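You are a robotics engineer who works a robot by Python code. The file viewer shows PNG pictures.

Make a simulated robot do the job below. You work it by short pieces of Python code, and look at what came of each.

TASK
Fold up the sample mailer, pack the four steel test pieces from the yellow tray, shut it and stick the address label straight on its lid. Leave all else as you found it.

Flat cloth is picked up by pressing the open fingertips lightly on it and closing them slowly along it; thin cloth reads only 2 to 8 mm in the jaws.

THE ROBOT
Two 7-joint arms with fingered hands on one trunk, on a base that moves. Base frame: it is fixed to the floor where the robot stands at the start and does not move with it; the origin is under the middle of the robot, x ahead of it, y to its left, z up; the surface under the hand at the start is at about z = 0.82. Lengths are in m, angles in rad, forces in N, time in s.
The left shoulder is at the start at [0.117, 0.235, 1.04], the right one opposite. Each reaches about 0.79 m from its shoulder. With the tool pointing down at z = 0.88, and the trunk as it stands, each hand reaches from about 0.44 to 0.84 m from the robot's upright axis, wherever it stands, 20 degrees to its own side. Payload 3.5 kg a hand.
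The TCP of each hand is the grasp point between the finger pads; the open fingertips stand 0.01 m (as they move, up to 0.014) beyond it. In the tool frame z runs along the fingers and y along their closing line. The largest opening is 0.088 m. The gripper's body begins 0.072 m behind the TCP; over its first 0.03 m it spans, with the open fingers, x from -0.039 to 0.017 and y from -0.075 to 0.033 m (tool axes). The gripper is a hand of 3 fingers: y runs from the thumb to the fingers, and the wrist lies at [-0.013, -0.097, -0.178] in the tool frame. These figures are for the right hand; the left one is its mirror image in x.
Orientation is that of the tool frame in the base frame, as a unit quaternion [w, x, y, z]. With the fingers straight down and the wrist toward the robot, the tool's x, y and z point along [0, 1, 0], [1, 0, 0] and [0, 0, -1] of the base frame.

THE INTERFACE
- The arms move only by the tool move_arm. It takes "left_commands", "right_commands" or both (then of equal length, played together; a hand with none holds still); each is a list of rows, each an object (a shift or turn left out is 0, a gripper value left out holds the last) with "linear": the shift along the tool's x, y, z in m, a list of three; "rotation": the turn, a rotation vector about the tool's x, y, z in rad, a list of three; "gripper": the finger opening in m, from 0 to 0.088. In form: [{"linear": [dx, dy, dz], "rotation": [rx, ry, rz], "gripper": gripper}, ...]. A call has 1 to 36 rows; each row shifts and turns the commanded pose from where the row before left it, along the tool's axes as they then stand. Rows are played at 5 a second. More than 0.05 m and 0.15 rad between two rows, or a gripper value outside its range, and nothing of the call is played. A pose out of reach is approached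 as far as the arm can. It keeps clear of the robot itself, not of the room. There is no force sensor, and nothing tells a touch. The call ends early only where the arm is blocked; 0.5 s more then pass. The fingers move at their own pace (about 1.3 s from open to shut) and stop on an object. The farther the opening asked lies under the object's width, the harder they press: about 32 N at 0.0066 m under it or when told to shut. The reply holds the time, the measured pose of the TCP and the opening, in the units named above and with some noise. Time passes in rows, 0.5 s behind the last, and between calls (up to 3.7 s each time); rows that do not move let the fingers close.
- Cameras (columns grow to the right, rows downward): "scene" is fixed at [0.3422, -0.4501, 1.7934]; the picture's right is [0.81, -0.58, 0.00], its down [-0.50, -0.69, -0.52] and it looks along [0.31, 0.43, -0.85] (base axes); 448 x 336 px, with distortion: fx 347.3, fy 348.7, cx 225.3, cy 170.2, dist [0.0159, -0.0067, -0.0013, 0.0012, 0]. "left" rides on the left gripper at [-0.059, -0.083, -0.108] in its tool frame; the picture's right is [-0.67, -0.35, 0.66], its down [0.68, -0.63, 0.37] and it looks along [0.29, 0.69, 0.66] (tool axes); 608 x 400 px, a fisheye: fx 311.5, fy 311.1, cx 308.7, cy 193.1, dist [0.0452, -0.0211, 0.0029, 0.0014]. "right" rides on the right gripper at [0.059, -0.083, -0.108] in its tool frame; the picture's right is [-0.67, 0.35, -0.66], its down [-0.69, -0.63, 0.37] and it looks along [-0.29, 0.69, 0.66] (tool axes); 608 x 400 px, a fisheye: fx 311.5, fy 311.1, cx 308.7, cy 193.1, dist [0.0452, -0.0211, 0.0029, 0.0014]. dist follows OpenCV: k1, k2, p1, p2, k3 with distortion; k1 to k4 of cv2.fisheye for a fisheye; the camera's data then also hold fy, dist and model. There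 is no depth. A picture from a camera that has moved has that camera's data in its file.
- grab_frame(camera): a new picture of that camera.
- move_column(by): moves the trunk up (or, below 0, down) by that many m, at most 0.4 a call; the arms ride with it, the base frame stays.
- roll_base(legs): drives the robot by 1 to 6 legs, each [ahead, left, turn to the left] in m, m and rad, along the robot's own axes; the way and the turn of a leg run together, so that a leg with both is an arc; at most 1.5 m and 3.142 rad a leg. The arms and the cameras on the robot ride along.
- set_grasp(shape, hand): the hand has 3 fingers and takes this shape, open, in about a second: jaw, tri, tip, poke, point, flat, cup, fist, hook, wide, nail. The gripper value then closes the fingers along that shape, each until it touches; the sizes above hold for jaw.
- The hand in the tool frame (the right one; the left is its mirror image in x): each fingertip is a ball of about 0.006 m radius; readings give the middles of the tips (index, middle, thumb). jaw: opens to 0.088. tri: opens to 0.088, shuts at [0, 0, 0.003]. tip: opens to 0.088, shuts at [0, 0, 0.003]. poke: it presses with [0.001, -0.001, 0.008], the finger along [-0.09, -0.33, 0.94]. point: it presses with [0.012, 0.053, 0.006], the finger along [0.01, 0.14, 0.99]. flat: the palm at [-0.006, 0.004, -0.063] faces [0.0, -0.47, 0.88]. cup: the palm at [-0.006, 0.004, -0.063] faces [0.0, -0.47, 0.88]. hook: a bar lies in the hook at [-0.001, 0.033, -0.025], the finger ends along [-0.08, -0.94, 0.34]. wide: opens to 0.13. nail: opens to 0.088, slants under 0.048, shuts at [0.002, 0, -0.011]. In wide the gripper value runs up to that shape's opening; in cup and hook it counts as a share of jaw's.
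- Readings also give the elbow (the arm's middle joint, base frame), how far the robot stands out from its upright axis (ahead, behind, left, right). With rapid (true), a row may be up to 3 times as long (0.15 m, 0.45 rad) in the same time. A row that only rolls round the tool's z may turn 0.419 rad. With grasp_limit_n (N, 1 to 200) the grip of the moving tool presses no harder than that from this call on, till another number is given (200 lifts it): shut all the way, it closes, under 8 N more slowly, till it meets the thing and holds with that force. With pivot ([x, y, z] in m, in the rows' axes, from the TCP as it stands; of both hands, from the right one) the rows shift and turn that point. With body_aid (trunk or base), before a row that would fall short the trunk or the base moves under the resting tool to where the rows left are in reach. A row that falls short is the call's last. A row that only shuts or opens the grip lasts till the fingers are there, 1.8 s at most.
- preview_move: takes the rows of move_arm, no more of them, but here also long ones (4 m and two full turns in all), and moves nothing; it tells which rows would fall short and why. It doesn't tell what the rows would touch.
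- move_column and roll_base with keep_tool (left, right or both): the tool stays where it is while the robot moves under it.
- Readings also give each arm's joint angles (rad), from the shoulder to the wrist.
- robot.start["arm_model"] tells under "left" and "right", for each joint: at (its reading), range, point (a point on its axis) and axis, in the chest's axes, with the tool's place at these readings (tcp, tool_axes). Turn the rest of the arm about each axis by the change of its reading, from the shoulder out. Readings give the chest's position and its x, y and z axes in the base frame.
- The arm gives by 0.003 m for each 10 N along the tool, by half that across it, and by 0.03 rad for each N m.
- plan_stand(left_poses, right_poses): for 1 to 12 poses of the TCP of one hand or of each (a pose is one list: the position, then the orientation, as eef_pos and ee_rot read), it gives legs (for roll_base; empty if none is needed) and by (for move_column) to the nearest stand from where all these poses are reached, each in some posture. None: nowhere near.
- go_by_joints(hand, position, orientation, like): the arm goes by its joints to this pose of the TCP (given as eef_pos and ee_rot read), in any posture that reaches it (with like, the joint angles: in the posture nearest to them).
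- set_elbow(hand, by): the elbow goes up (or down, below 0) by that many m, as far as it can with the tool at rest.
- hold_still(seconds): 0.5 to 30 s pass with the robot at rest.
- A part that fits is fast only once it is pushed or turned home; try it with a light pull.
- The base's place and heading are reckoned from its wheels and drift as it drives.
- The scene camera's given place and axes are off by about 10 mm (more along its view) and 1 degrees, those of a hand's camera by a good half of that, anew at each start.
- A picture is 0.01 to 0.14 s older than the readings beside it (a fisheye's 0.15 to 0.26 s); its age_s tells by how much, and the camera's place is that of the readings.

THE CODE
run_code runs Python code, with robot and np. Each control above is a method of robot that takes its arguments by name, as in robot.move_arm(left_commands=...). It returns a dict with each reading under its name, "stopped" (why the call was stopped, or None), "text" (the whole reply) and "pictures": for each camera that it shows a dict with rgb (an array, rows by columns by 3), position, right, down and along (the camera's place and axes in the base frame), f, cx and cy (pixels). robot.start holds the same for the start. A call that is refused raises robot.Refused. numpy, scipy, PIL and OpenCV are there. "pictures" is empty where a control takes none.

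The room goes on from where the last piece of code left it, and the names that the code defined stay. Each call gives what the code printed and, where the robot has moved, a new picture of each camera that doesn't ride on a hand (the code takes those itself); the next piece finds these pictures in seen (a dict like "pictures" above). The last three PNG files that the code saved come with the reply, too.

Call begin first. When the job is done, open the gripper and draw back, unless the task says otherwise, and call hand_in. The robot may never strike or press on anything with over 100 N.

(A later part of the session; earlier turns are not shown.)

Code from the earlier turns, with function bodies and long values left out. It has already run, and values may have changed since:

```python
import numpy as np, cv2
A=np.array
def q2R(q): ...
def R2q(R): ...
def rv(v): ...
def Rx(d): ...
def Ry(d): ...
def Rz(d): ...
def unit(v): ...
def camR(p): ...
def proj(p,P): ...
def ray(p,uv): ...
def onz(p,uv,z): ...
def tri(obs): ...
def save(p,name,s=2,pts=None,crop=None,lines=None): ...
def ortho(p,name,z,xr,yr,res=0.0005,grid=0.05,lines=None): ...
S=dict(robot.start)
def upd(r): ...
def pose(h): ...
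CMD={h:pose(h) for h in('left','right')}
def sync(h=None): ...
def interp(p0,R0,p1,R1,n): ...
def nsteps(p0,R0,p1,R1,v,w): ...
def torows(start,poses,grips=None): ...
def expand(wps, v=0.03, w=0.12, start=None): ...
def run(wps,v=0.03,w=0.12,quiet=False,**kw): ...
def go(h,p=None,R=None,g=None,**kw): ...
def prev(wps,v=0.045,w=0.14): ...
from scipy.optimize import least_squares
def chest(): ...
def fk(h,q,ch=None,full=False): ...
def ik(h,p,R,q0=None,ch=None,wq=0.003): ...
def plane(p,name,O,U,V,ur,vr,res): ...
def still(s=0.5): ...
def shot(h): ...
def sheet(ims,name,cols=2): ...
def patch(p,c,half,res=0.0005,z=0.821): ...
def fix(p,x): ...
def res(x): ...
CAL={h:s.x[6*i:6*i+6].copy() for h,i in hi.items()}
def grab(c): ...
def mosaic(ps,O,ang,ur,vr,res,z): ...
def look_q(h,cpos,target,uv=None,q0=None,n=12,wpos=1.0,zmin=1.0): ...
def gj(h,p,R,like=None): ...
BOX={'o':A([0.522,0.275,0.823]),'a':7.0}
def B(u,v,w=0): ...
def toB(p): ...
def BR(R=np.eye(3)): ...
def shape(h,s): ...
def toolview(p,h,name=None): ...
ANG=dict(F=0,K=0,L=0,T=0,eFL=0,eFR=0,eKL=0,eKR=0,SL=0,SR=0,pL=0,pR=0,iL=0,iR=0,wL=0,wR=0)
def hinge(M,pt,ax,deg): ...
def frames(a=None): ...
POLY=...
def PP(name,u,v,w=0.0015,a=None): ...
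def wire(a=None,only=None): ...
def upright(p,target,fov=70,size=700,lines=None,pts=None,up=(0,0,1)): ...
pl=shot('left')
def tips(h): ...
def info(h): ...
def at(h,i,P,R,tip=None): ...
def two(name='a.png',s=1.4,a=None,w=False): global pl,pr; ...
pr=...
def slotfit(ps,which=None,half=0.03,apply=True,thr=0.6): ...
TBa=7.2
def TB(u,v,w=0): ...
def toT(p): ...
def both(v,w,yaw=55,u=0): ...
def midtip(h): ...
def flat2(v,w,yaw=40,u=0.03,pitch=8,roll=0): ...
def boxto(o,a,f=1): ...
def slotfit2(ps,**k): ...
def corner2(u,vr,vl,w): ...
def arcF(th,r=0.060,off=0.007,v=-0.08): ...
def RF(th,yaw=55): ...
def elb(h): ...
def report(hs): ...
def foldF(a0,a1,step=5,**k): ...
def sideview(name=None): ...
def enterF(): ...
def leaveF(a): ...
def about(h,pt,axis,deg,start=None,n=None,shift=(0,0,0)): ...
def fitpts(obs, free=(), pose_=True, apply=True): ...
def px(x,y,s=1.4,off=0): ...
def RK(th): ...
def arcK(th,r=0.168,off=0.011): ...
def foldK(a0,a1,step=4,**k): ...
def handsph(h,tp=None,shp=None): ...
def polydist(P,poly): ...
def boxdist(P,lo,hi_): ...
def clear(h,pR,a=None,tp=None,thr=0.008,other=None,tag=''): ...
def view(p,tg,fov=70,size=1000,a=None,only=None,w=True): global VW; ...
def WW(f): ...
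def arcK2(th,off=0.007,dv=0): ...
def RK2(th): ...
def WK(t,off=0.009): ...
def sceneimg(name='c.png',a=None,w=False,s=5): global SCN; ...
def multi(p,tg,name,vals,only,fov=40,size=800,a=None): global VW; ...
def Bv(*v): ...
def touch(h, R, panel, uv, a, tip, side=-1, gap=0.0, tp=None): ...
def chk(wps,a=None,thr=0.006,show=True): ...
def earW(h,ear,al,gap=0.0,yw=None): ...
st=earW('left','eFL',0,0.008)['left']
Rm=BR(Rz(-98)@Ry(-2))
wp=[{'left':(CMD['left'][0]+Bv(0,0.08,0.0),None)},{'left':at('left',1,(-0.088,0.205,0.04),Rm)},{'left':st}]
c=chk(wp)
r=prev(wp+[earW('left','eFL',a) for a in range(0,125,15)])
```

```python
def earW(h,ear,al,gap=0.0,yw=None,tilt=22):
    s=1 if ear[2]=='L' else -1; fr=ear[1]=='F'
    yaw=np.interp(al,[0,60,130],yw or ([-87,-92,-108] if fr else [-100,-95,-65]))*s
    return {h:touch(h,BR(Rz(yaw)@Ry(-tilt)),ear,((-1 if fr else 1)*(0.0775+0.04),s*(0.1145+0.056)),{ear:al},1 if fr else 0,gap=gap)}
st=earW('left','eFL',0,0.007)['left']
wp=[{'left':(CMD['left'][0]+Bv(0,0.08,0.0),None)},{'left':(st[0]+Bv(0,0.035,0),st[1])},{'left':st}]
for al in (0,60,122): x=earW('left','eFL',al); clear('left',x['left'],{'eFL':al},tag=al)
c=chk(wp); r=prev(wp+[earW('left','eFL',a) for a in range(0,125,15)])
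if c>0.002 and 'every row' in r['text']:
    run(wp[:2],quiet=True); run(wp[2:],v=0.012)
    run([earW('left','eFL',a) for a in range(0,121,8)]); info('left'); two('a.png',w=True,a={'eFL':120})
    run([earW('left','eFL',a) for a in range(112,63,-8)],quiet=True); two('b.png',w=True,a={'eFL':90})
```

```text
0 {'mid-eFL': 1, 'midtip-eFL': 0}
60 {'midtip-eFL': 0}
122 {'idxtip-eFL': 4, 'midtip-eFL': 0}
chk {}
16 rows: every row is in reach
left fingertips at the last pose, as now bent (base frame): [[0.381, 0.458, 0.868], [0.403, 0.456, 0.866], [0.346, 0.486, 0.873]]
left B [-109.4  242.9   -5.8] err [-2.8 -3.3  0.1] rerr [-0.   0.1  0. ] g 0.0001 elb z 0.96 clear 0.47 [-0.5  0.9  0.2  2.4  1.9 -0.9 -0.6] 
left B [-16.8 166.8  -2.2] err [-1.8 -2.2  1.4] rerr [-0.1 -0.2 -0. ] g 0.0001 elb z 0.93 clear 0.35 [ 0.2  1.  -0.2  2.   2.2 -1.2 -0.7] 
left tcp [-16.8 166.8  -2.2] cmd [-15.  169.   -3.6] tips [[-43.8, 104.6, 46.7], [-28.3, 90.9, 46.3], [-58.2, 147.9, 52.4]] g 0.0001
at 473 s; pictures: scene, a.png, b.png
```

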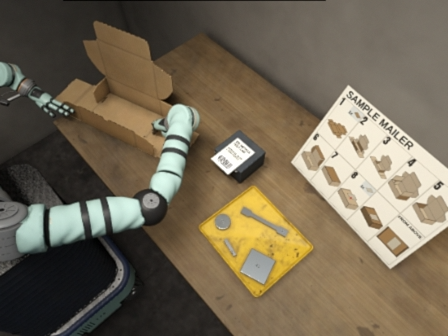

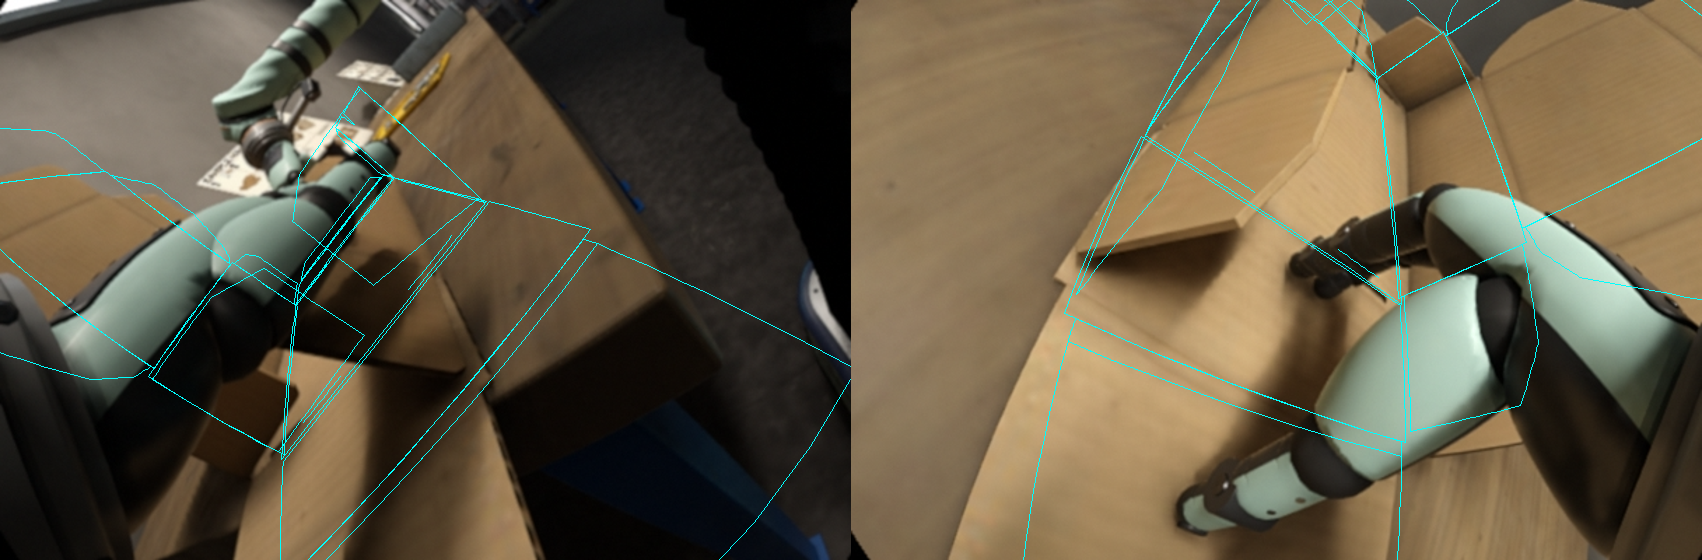

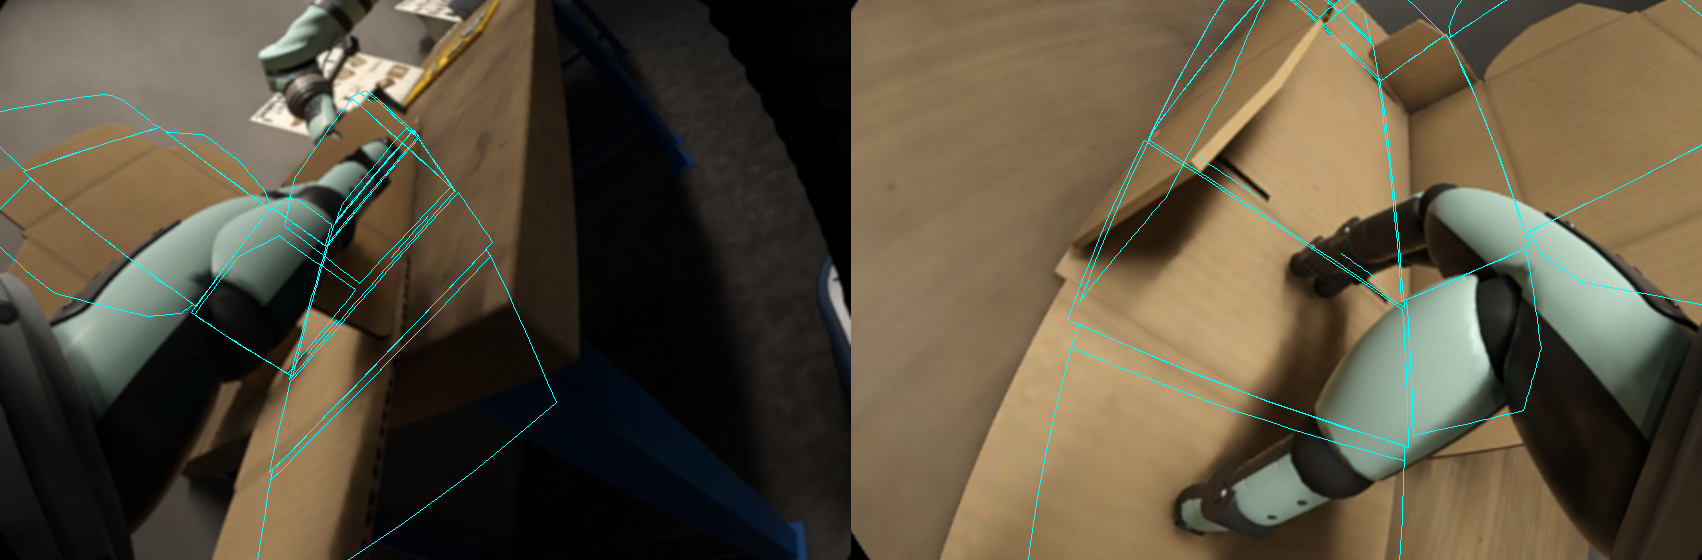

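```python
go('left',CMD['left'][0]+Bv(-0.02,0.03,0.0),quiet=True)
go('left',CMD['left'][0]+Bv(0,0.02,0.09),quiet=True)
go('right',CMD['right'][0]+[0,0,0.11],quiet=True)
BOX['o']=B(0.018,-0.004); BOX['a']-=6
shape('left','jaw'); go('left',g=0.088,quiet=True)
def look2(yaw=62): return {'right':(B(-0.01,-0.17,0.15),BR(Rz(yaw))),'left':(B(-0.01,0.18,0.15),BR(Rz(-yaw-10)))}
chk([look2()]); run([look2()])
two(w=True,a={'F':100,'eFL':15})
```

```text
left jaw [[-0.0052, 0.0501, 0.0019], [0.0089, 0.0532, 0.0035], [-0.0094, -0.0416, 0.0043]] 0.0839
chk {}
left B [-12.7 177.2 149.3] err [-2.7 -2.8 -0.7] rerr [-0.  -0.3 -0.2] g 0.0831 elb z 1.27 clear 0.53 [-0.2  2.3  0.4  2.2  2.5 -0.5 -0.3] 
right B [  -9.  -169.8  149.3] err [ 1.   0.2 -0.7] rerr [-0.   0.1 -0.1] g 0.0809 elb z 1.10 clear 0.28 [ 1.5  0.9 -1.   1.4  2.3 -1.5 -0.2]
at 483 s; pictures: scene, a.png
```

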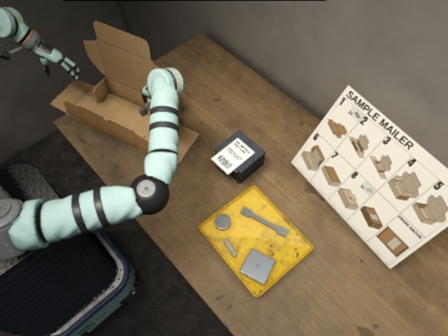

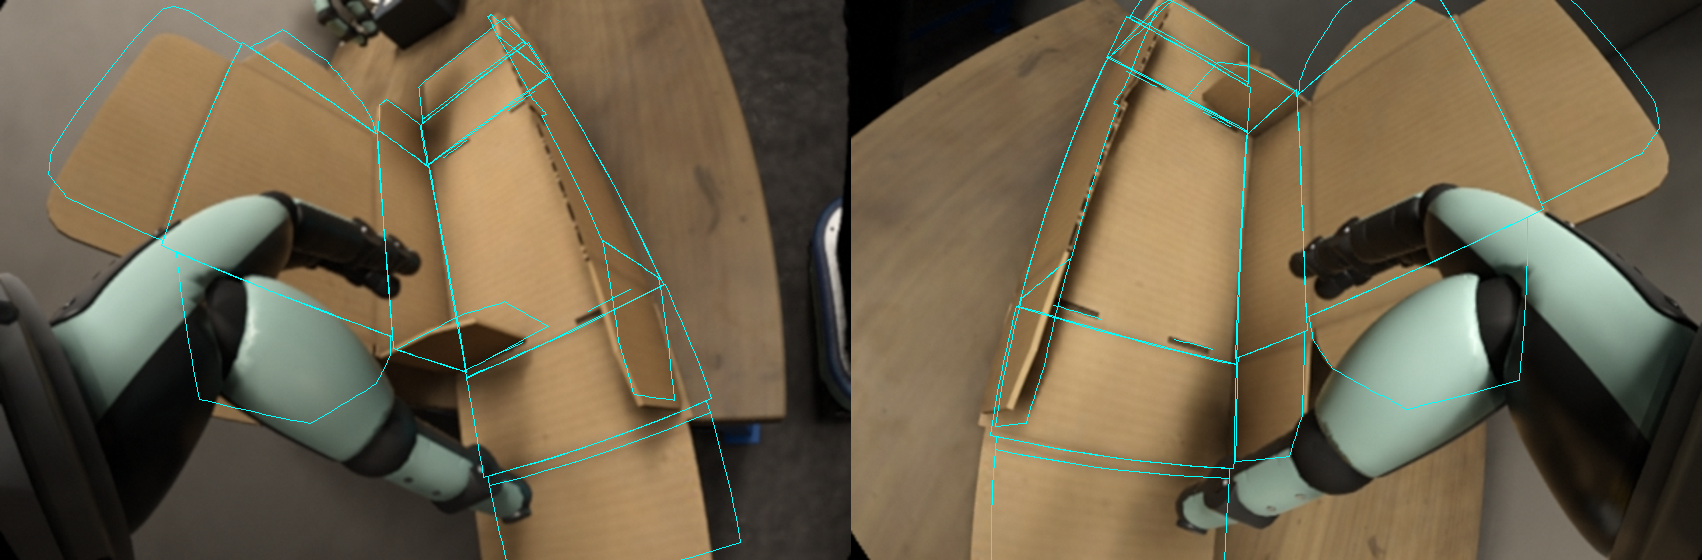

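```python
lib6=r'''
def edgepts():
    L=[]
    for k,P in POLY.items():
        if k[0]=='p': continue
        P=A(P,float)
        for a,b in zip(P,np.roll(P,-1,0)):
            n=max(1,int(np.linalg.norm(b-a)/0.007))
            for t in (np.arange(n)+.5)/n: L.append((k,a+(b-a)*t,unit(b-a)))
    return L
EP=edgepts(); EK=A([e[0] for e in EP]); EU=A([[*e[1],0.0018,1] for e in EP]); ED=A([[*e[2],0,0] for e in EP])
def modelpts(o,a,an):
    T=frames(an); P=np.zeros((len(EP),3)); D=np.zeros((len(EP),3))
    for k in POLY:
        m=EK==k; P[m]=(EU[m]@T[k].T)[:,:3]; D[m]=(ED[m]@T[k].T)[:,:3]
    R=Rz(a); return o+P@R.T,D@R.T
def visible(p,P):
    c=toB(p['position']); Pb=toB(P); T=frames(); vis=np.ones(len(P),bool)
    from matplotlib.path import Path
    for k,poly in POLY.items():
        Mi=np.linalg.inv(T[k]); cl=Mi[:3,:3]@c+Mi[:3,3]; Pl=Pb@Mi[:3,:3].T+Mi[:3,3]
        t=(0.0015-cl[2])/(Pl[:,2]-cl[2]+1e-12); X=cl+t[:,None]*(Pl-cl)
        vis&=~((t>0)&((1-t)*np.linalg.norm(Pl-cl,axis=1)>0.008)&inpoly(X,poly)&(EK!=k))
    for h,(pp,RR,tp) in p['hands'].items():
        n,C,r=handsph(h,tp); W=pp+C@RR.T
        if h==p['h']: m=A([x not in('cam','wrist') for x in n]); W=W[m]; r=r[m]
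        d=P-p['position']; Ld=np.linalg.norm(d,axis=1); d=d/Ld[:,None]; w=W-p['position']; s=d@w.T
        vis&=~(((w*w).sum(1)-s*s<(r+0.005)**2)&(s>0)&(s<Ld[:,None])).any(1)
    uv=proj(p,P); H,W_=p['rgb'].shape[:2]
    return vis&(uv[:,0]>6)&(uv[:,0]<W_-6)&(uv[:,1]>6)&(uv[:,1]<H-6)
def inpoly(X,poly):
    a=A(poly,float); b=np.roll(a,-1,0); x=X[:,None,0]; y=X[:,None,1]
    return ((((a[:,1]>y)!=(b[:,1]>y))&(x<(b[:,0]-a[:,0])*(y-a[:,1])/(b[:,1]-a[:,1]+1e-15)+a[:,0])).sum(1)%2)==1
def autofit(ps,free=(),radii=(12,8,5,3,3),pose_=True,skip=()):
    from scipy.ndimage import map_coordinates
    for Rr in radii:
        data=[]
        for p in ps:
            P,D=modelpts(BOX['o'],BOX['a'],{}); m=visible(p,P)&~np.isin(EK,skip); idx=np.where(m)[0]
            uv=proj(p,P[m]); t=proj(p,P[m]+0.001*D[m])-uv; t/=np.linalg.norm(t,axis=1)[:,None]+1e-9; n=np.stack([-t[:,1],t[:,0]],1)
            s=np.arange(-Rr-1,Rr+1.01,0.5); im=np.log(p['rgb'].astype(float)+25); pr_=0
            for dt in(-2,0,2):
                X=uv[:,None]+s[None,:,None]*n[:,None]+dt*t[:,None]
                pr_=pr_+np.stack([map_coordinates(im[...,c],[X[...,1],X[...,0]],order=1,mode='nearest') for c in range(3)],-1)/3
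            g=np.linalg.norm(pr_[:,4:]-pr_[:,:-4],axis=-1); ss=s[2:-2]; gg=np.minimum(g,0.25+0.1*g)*np.exp(-(ss/Rr)**2*0.5); j=gg.argmax(1); gm=g[np.arange(len(j)),j]
            ok=gm>0.05; data.append((p,idx[ok],(uv+ss[j][:,None]*n)[ok],n[ok],np.sqrt(np.minimum(gm[ok],0.25)/0.25)))
        o0,a0=BOX['o'].copy(),BOX['a']
        def f(x):
            P,_=modelpts(o0+Rz(a0)@A([x[0],x[1],0])/1000,a0+x[2],{n:ANG[n]+x[3+i] for i,n in enumerate(free)})
            return np.r_[np.concatenate([w*((proj(p,P[i])-q)*n).sum(1) for p,i,q,n,w in data]),x*np.r_[[0.05 if pose_ else 100]*3,[0.15]*len(free)]]
        s_=least_squares(f,np.zeros(3+len(free)),loss='cauchy',f_scale=max(1,Rr/4),diff_step=None,max_nfev=15); x=s_.x
        BOX['o']=o0+Rz(a0)@A([x[0],x[1],0])/1000; BOX['a']=a0+x[2]
        for i,n in enumerate(free): ANG[n]+=x[3+i]
    print('n',[len(d[1]) for d in data],'med res %.2f'%np.median(np.abs(s_.fun)),'table',toT(BOX['o'])[:2],round(BOX['a']-TBa,1),{n:round(float(ANG[n]),1) for n in free})
'''.replace("    from matplotlib.path import Path\n","")
open('lib6.py','w').write(lib6); exec(lib6)
def grab(c):
    p=fix(robot.grab_frame(camera=c)['pictures'][c],CAL[c]); p['h']=c
    p['hands']={h:(*pose(h),A(S[h+'_fingertips'])) for h in('left','right')}
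    return p
def show(name='a.png',a=None,s=1.4): sheet([save(p,None,s,lines=wire(a)) for p in(pl,pr)],name)
pl=grab('left'); pr=grab('right')
ANG.update(F=100,eFL=10,K=87,L=-3,eKL=88)
fitpts([(pl,'base',(-.026,.112),px(578,321)),(pl,'base',(.026,.112),px(524,340)),(pl,'base',(.026,-.112),px(468,140)),(pl,'base',(.057,-.112),px(440,155)),(pr,'base',(-.026,-.112),px(1098,314,off=851)),(pr,'base',(.026,-.112),px(1169,340,off=851))])
autofit([pl,pr],['F','K','L','T','eFL','eKL','eFR','eKR','wL','wR']); show()
```

```text
fit [ 2.3  0.6 -2.5] res [ 1.  -2.1 -7.2  4.2  0.6 -1.   3.8  0.1 -0.1  0.9  1.2 -0.9]
table [-0.0079  0.1345  0.    ] 19.6 {}
n [693, 677] med res 0.47 table [-0.0083  0.1359] 19.1 {'F': 102.4, 'K': 84.8, 'L': -0.6, 'T': -4.4, 'eFL': 1.4, 'eKL': 86.7, 'eFR': -1.6, 'eKR': -0.4, 'wL': -1.5, 'wR': -2.7}
at 485 s; pictures: a.png
```

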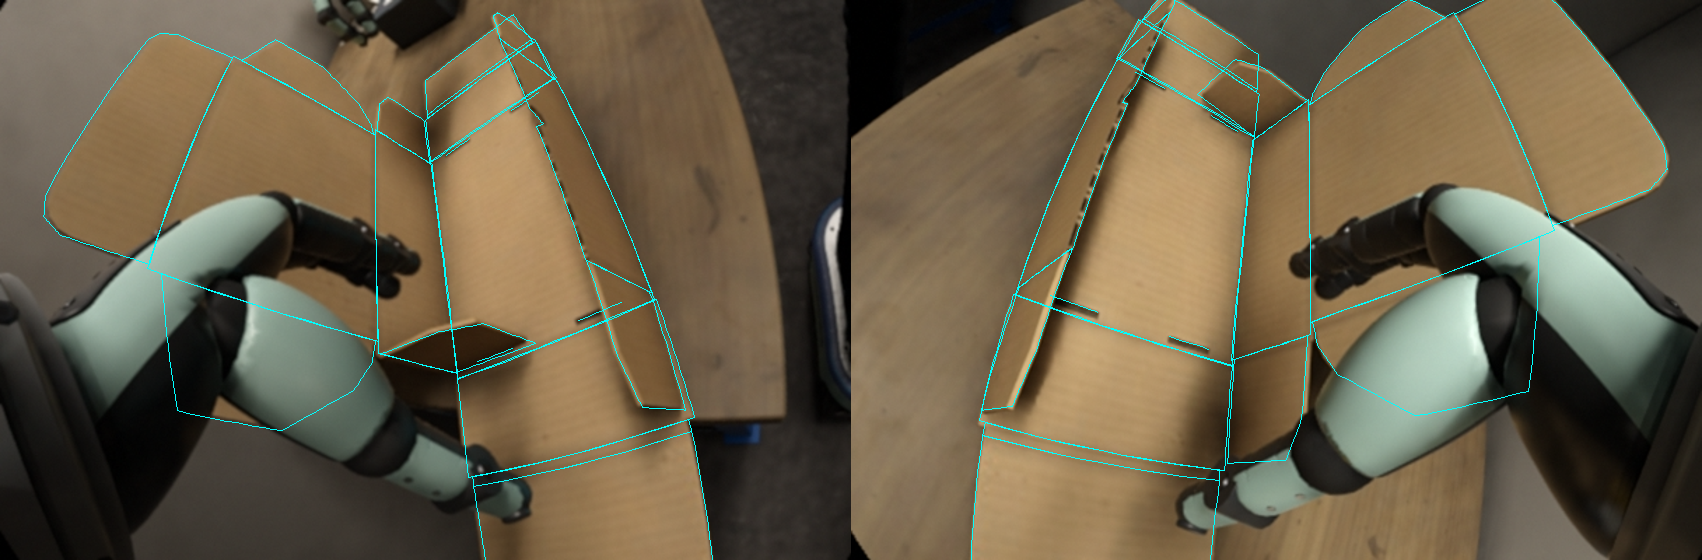

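```python
shape('left','poke'); still(0.8)
def hold(h,u,v,yaw,w=0.003):
    R=BR(Rz(yaw)); wp=[{h:(B(u,v,0.12),R)},{h:(B(u,v,0.016),R)}]
    chk(wp); run(wp,v=0.025,quiet=True); go(h,B(u,v,w),v=0.004,quiet=True); info(h); print('elbow',round(elb(h),2))
hold('right',0.0,-0.03,62)
RLp=BR(Rz(-95))
def WF(f,gap=0): return {'left':touch('left',RLp,'F',(-0.0775-0.06,0.085),{'F':f},0,side=1,gap=gap)}
st=WF(104,0.006)['left']
wp=[{'left':(st[0]+[0,0,0.06],st[1])},{'left':st}]
c=chk(wp); clear('left',WF(72)['left'],{'F':72}); r=prev(wp+[WF(72)])
if c>0.002 and 'every row' in r['text']:
    run(wp,v=0.02,quiet=True); run([WF(f) for f in range(104,71,-4)]); run([WF(f) for f in range(76,101,6)],quiet=True)
    go('left',CMD['left'][0]+Bv(0,0.02,0.07),quiet=True); go('left',*look2()['left'],quiet=True)
    two(); ANG['F']=87; autofit([pl,pr],['F','K','L','eFL','eKL'],radii=(8,5,3)); show()
```

```text
left poke [[-0.0014, 0.0059, 0.0038], [0.0079, -0.0027, -0.0357], [-0.0096, 0.0019, -0.0321]] 0.0
chk {'r:idxtip-base': (4, 0.95), 'r:midtip-base': (4, 0.95), 'r:thbtip-base': (6, 0.95)}
right tcp [  0.9 -29.2   8. ] cmd [ -0. -30.   3.] tips [[19.1, 15.0, 5.7], [33.1, 10.9, 7.0], [-23.1, -72.9, 5.9]] g 0.0806
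elbow 0.2
chk {}
 {'idx-F': 2, 'idxtip-F': 0}
8 rows: every row is in reach
left fingertips at the last pose, as now bent (base frame): [[0.38, 0.443, 0.883], [0.388, 0.449, 0.924], [0.376, 0.444, 0.919]]
left B [-87.1  80.6  62.6] err [-0.4 -3.3 -0.6] rerr [ 0.4 -0.2 -0.1] g 0.0 elb z 1.24 clear 0.46 [-0.9  2.5  0.9  2.1  2.4 -0.4 -0.6] 
n [607, 254] med res 0.41 table [-0.0071  0.1355] 18.9 {'F': 86.7, 'K': 85.1, 'L': -0.8, 'eFL': 0.7, 'eKL': 86.8}
at 505 s; pictures: scene, a.png
```

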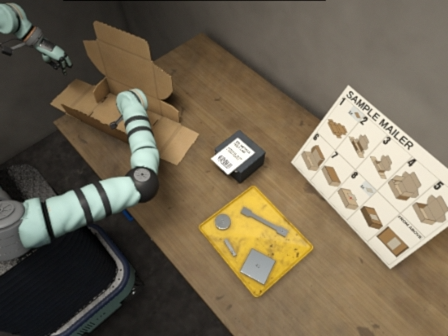

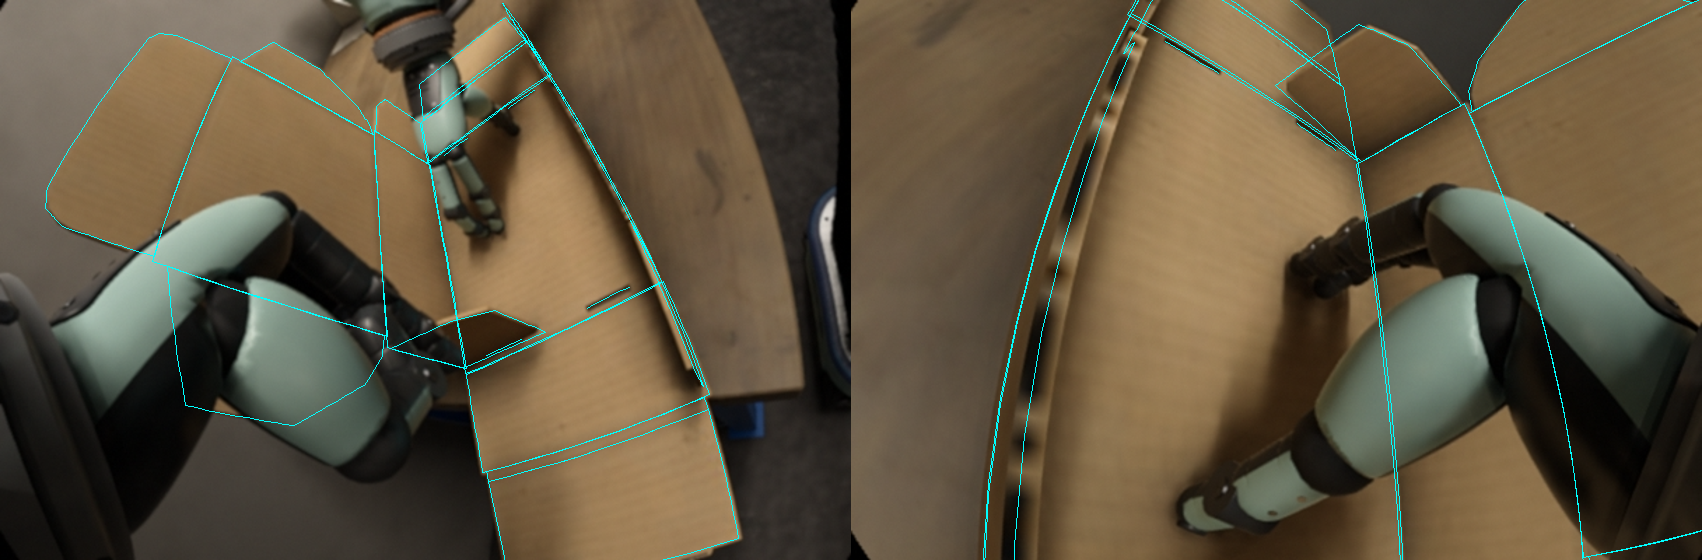

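```python
r=upd(robot.set_elbow(hand='left',by=-0.2)); report(['left'])
shape('left','flat'); go('left',g=0.088,quiet=True); still(0.5)
ANG['F']=88
def earW(h,ear,al,gap=0.0,yw=None,tilt=18,hgt=0.024):
    s=1 if ear[2]=='L' else -1; fr=ear[1]=='F'
    yaw=np.interp(al,[0,60,130],yw or ([-85,-90,-108] if fr else [-100,-95,-65]))*s
    return {h:touch(h,BR(Rz(yaw)@Ry(-tilt)),ear,((-1 if fr else 1)*(0.0775+hgt),s*(0.1145+0.058)),{ear:al},1 if fr else 0,gap=gap)}
st=earW('left','eFL',0,0.007)['left']
wp=[{'left':(st[0]+Bv(0,0.04,0.08),st[1])},{'left':(st[0]+Bv(0,0.035,0),st[1])},{'left':st}]
for al in (0,60,122): x=earW('left','eFL',al); clear('left',x['left'],{'eFL':al},other=CMD['right'],tag=al)
c=chk(wp); r=prev(wp+[earW('left','eFL',a) for a in range(0,125,15)])
if c>0.002 and 'every row' in r['text']:
    run(wp[:2],quiet=True); run(wp[2:],v=0.012)
    run([earW('left','eFL',a) for a in range(0,36,5)]); info('left'); two('a.png',w=True,a={'eFL':35})
```

```text
left B [-13.1 180.4 148.5] err [-1.5 -0.2 -1.5] rerr [0.1 0.  0. ] g 0.0 elb z 1.21 clear 0.49 [-1.   2.1  1.2  2.   2.3 -0.8 -0.1] 
left flat [[-0.0086, 0.0767, -0.0161], [0.0093, 0.0864, -0.0132], [-0.0373, 0.0455, -0.0387]] 0.0804
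0 {'mid-eFL': 1, 'midtip-eFL': 0}
60 {'midtip-eFL': 0}
122 {'idxtip-eFL': 4, 'midtip-eFL': 0}
chk {}
16 rows: every row is in reach
left fingertips at the last pose, as now bent (base frame): [[0.416, 0.484, 0.845], [0.436, 0.477, 0.849], [0.385, 0.515, 0.857]]
left B [-109.8  248.5  -18.9] err [-1.1 -1.7 -0.1] rerr [-0.1 -0.2  0.3] g 0.0001 elb z 1.05 clear 0.47 [-0.3  1.4 -0.   2.2  2.3 -0.7 -1.1] 
left B [-65.9 242.3 -19.1] err [-2.8 -2.4 -1.8] rerr [ 0.4 -0.1 -0.2] g 0.0001 elb z 1.03 clear 0.44 [-0.   1.4 -0.2  2.   2.4 -0.8 -1.1] 
left tcp [-65.9 242.3 -19.1] cmd [-63.1 244.7 -17.3] tips [[-72.4, 172.8, 20.1], [-56.6, 162.2, 22.7], [-99.4, 207.6, 31.7]] g 0.0001
at 516 s; pictures: scene, a.png
```

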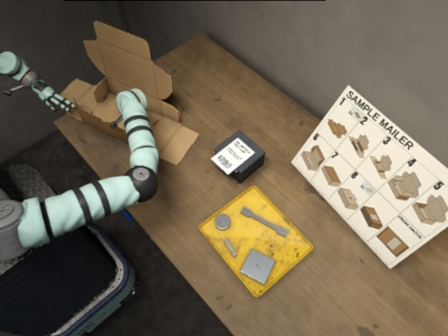

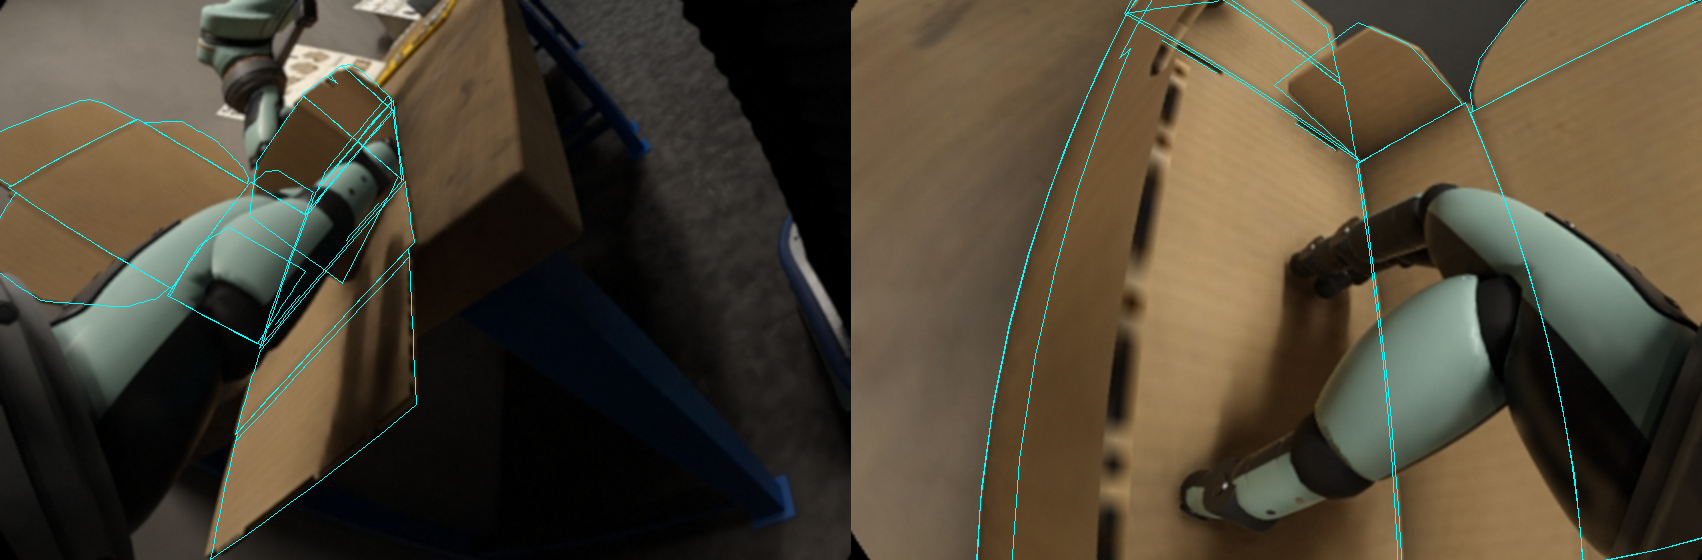

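```python
run([earW('left','eFL',a) for a in range(40,71,5)]); info('left'); two('a.png',w=True,a={'eFL':70}); sceneimg('b.png')
```

```text
left B [-35.3 218.  -17.8] err [-1.  -2.6 -0.4] rerr [-0.3 -0.2  0. ] g 0.0001 elb z 1.01 clear 0.40 [ 0.2  1.3 -0.3  1.9  2.4 -1.  -1. ] 
left tcp [-35.3 218.  -17.8] cmd [-34.3 220.6 -17.4] tips [[-48.0, 149.3, 22.6], [-28.2, 138.1, 25.1], [-71.2, 186.5, 33.5]] g 0.0001
crop 7 11 5
at 522 s; pictures: scene, a.png, b.png
```

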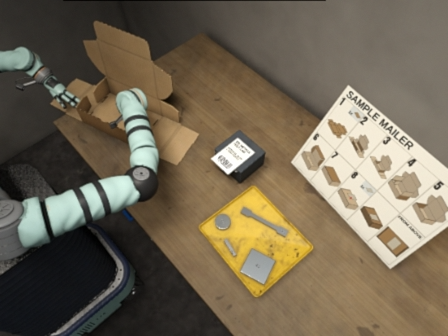

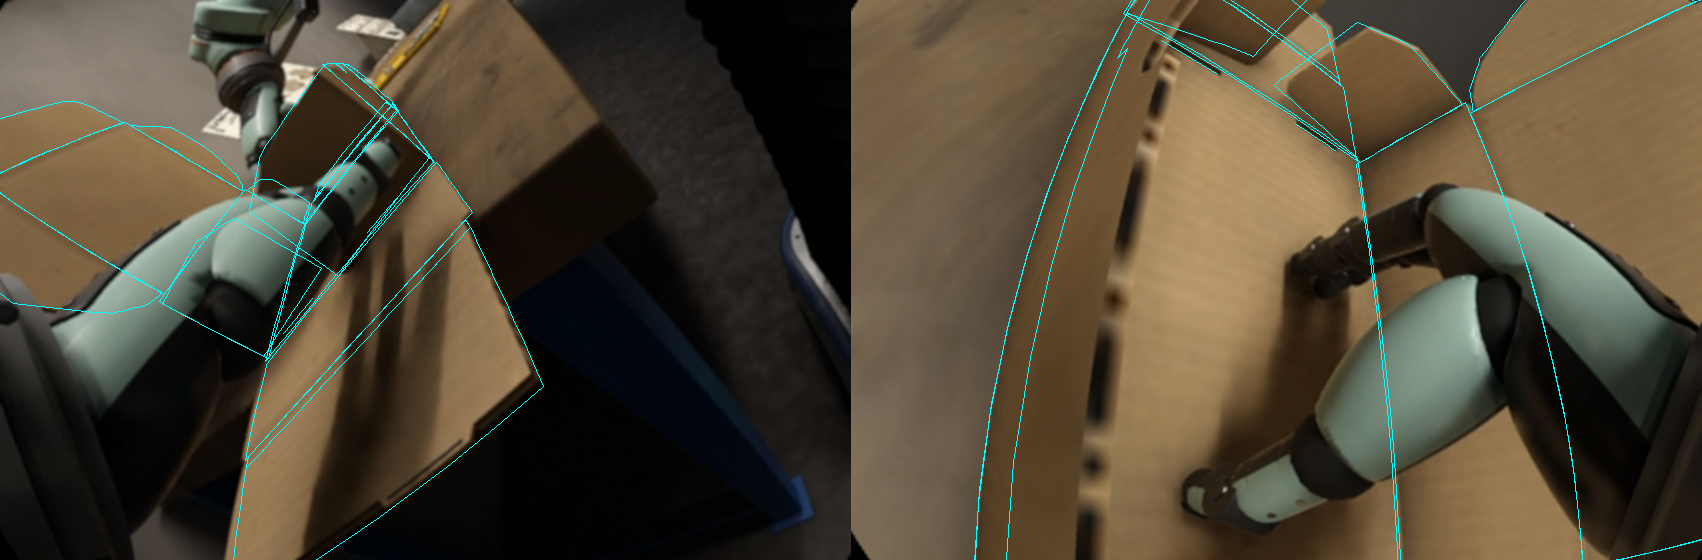

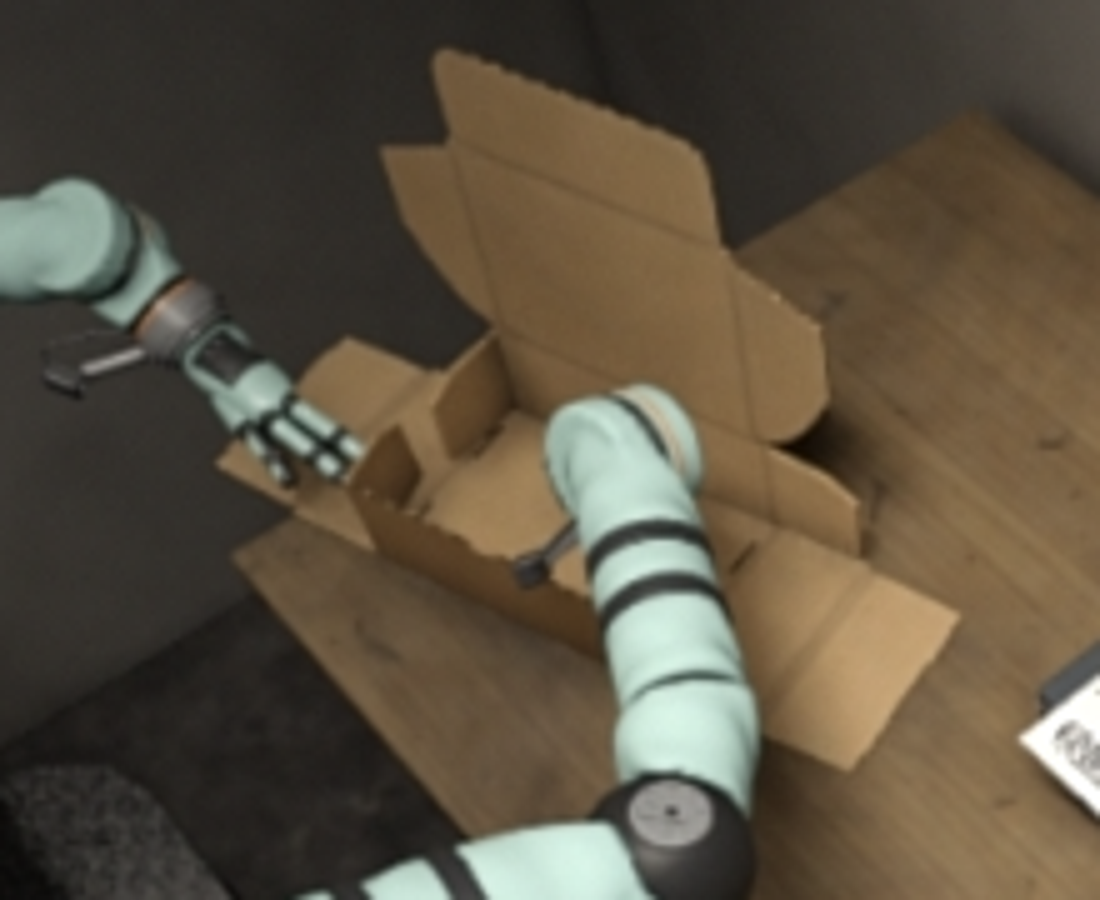

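```python
run([earW('left','eFL',a) for a in range(75,124,4)]); info('left'); two('b.png',w=True,a={'eFL':122})
run([earW('left','eFL',a) for a in range(115,70,-8)],quiet=True)
go('left',CMD['left'][0]+Bv(0,0.03,0.03),quiet=True); 
def lookL(): return {'left':(B(0.0,0.215,0.12),BR(Rz(-72)@Ry(-3)))}
chk([lookL()],{'eFL':90}); run([lookL()])
two(); ANG.update(eFL=90,F=92); autofit([pl,pr],['F','K','L','eFL','eKL','SL']); show()
```

```text
left B [-13.6 166.6 -17.3] err [-0.6 -2.6 -0.7] rerr [-0.4 -0.1  0.3] g 0.0001 elb z 0.98 clear 0.33 [ 0.6  1.2 -0.5  1.7  2.4 -1.3 -1. ] 
left tcp [-13.6 166.6 -17.3] cmd [-12.9 169.2 -16.6] tips [[-40.3, 102.5, 23.6], [-26.4, 88.8, 25.3], [-55.7, 144.3, 34.0]] g 0.0001
chk {}
left B [ -1.2 213.2 119.3] err [-1.2 -1.8 -0.7] rerr [-0.1 -0.2  0.4] g 0.0001 elb z 1.14 clear 0.47 [ 0.6  1.7 -0.4  2.1  2.2 -0.9 -0.1] 
n [628, 245] med res 0.49 table [-0.0069  0.1347] 19.1 {'F': 90.0, 'K': 83.3, 'L': 1.3, 'eFL': 93.3, 'eKL': 87.0, 'SL': 2.2}
at 536 s; pictures: scene, b.png, a.png
```

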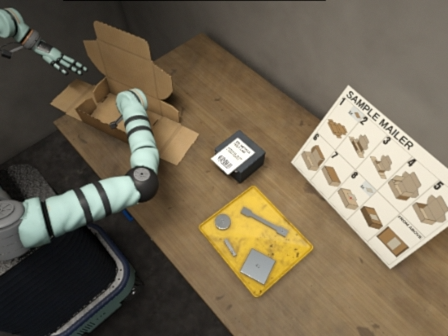

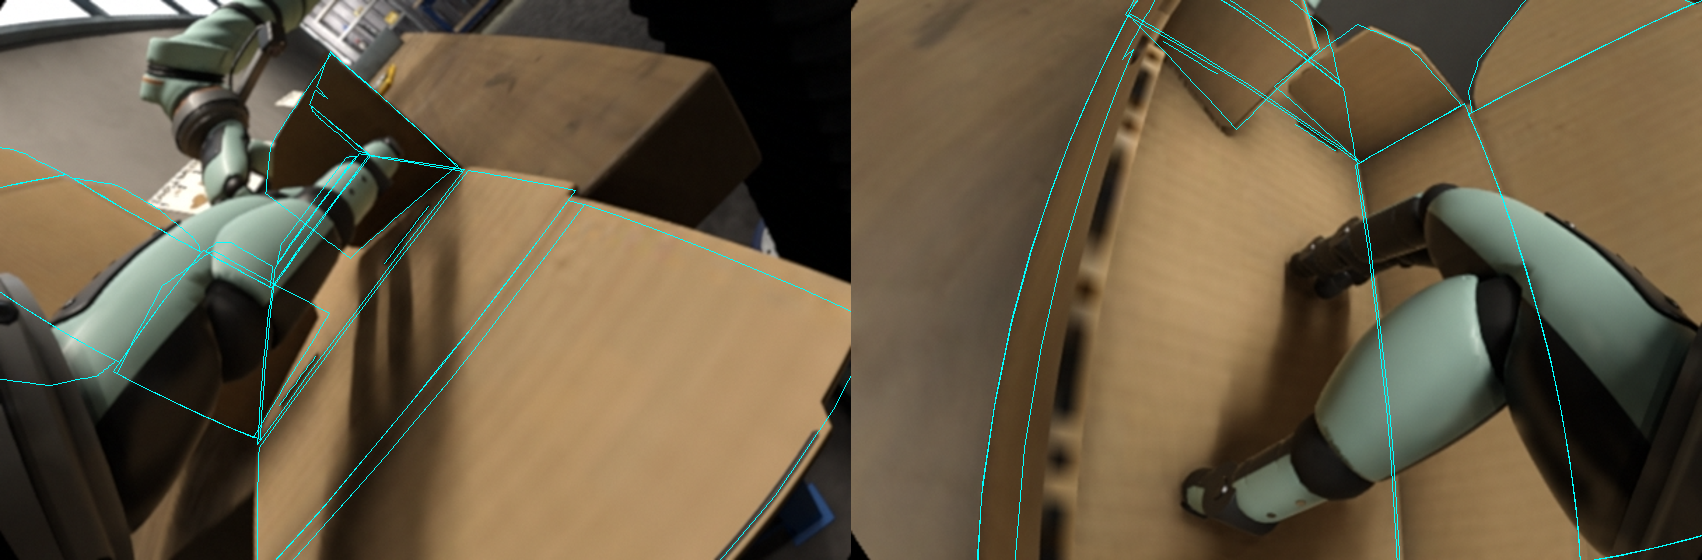

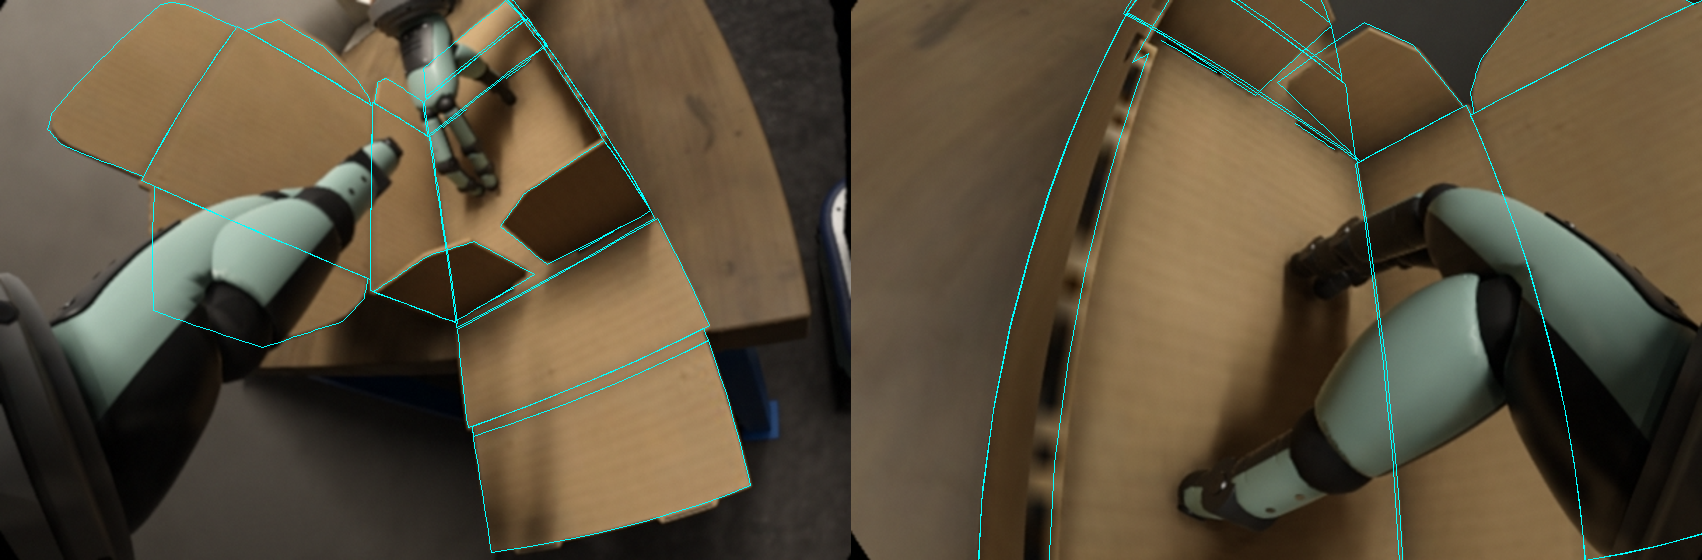

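```python
ANG.update(SL=0)
go('right',CMD['right'][0]+[0,0,0.015],quiet=True); go('right',B(0.0,-0.058,0.018),BR(Rz(66)),quiet=True); go('right',B(0.0,-0.058,0.003),v=0.004,quiet=True); info('right')
def sideA(n,th,be): return {'S'+n:th,'p'+n:be/2,'i'+n:be/2}
def sideW(h,th,be,gap=0,s_=0.245,u=-0.005,yaw=88,tl=None):
    n='L' if h=='left' else 'R'; s=1 if n=='L' else -1
    tilt=np.interp(th+be,[0,30,60,90,150,215],[46,35,22,15,0,-14]) if tl is None else tl
    return {h:touch(h,BR(Rz(-yaw*s)@Ry(-tilt)),'i'+n,(u,s*s_),sideA(n,th,be),(0,1),gap=gap)}
pathA=[(t,t*0.1) for t in range(0,91,6)]; pathB=[(90,b) for b in range(15,126,8)]
st=sideW('left',0,0,0.012)['left']
wp=[{'left':(st[0]+Bv(0,0.06,0.09),st[1])},{'left':(st[0]+Bv(0,0.06,0),st[1])},{'left':st}]
chk(wp)
for t,b in pathA[::3]+pathB[::3]+pathB[-1:]: clear('left',sideW('left',t,b)['left'],sideA('L',t,b),other=CMD['right'],tag=(t,b))
clear('right',pose('right'),sideA('L',90,90),thr=0.02)
r=prev(wp+[sideW('left',t,b) for t,b in pathA+pathB])
```

```text
right tcp [ -0.5 -57.3   8.5] cmd [ -0. -58.   3.] tips [[14.8, -12.0, 6.3], [28.9, -15.4, 7.3], [-20.8, -101.7, 6.7]] g 0.0857
chk {}
(0, 0.0) {'idx-iL': 0, 'idxtip-iL': 6, 'mid-iL': 0, 'midtip-iL': 2}
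(18, 1.8) {'idx-iL': 4, 'idxtip-iL': 6, 'mid-iL': 1, 'midtip-iL': 0}
(36, 3.6) {'mid-iL': 6, 'midtip-iL': 0}
(54, 5.4) {'midtip-iL': 0}
(72, 7.2) {'midtip-iL': 0}
(90, 9.0) {'midtip-iL': 0}
(90, 15) {'midtip-iL': 0}
(90, 39) {'idxtip-iL': 8, 'midtip-iL': 0}
(90, 63) {'idxtip-iL': 5, 'midtip-iL': 0}
(90, 87) {'idxtip-iL': 2, 'midtip-iL': 0}
(90, 111) {'idxtip-iL': 0, 'midtip-iL': 1}
(90, 119) {'idxtip-iL': 0, 'midtip-iL': 3}
 {'idx-base': 17, 'idxtip-base': -3, 'mid-base': 19, 'midtip-base': -2, 'thb-base': 18, 'thbtip-base': -2, 'thbtip-SR': 11, 'idxtip-table': 0, 'midtip-table': 1, 'thbtip-table': 1}
36 rows: every row is in reach
left fingertips at the last pose, as now bent (base frame): [[0.452, 0.467, 0.889], [0.473, 0.466, 0.886], [0.418, 0.477, 0.917]]
at 539 s; pictures: scene
```

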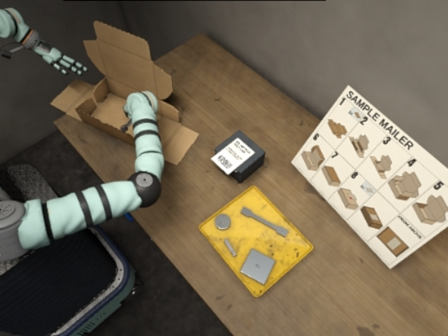

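```python
run(wp[:2],v=0.025); run(wp[2:],v=0.012,quiet=True)
run([sideW('left',t,b) for t,b in pathA[:9]]); two('a.png',w=True,a=sideA('L',48,5))
run([sideW('left',t,b) for t,b in pathA[9:]]); two('b.png',w=True,a=sideA('L',90,9)); info('right')
```

```text
left B [ -9.2 347.9 -98.5] err [-2.4 -3.2 -0.3] rerr [-0.3 -0.  -0. ] g 0.0001 elb z 0.86 clear 0.30 [ 0.2  0.7  0.3  1.   2.8 -2.1 -1.1] 
left B [ -9.5 276.7  37.7] err [-1.9 -2.6 -1.2] rerr [ 0.3 -0.2  0.3] g 0.0001 elb z 0.90 clear 0.35 [ 0.1  0.9  0.3  1.8  2.4 -1.7 -0.6] 
left B [-11.  200.6  94.4] err [-2.3 -1.8  0.5] rerr [-0.2  0.1 -0. ] g 0.0001 elb z 0.95 clear 0.33 [ 0.4  1.   0.1  2.   2.2 -1.6 -0.2] 
right tcp [  0.6 -57.1   8.2] cmd [ -0. -58.   3.] tips [[15.8, -11.8, 6.0], [29.3, -15.7, 6.8], [-18.9, -100.4, 5.9]] g 0.0777
at 550 s; pictures: scene, a.png, b.png
```

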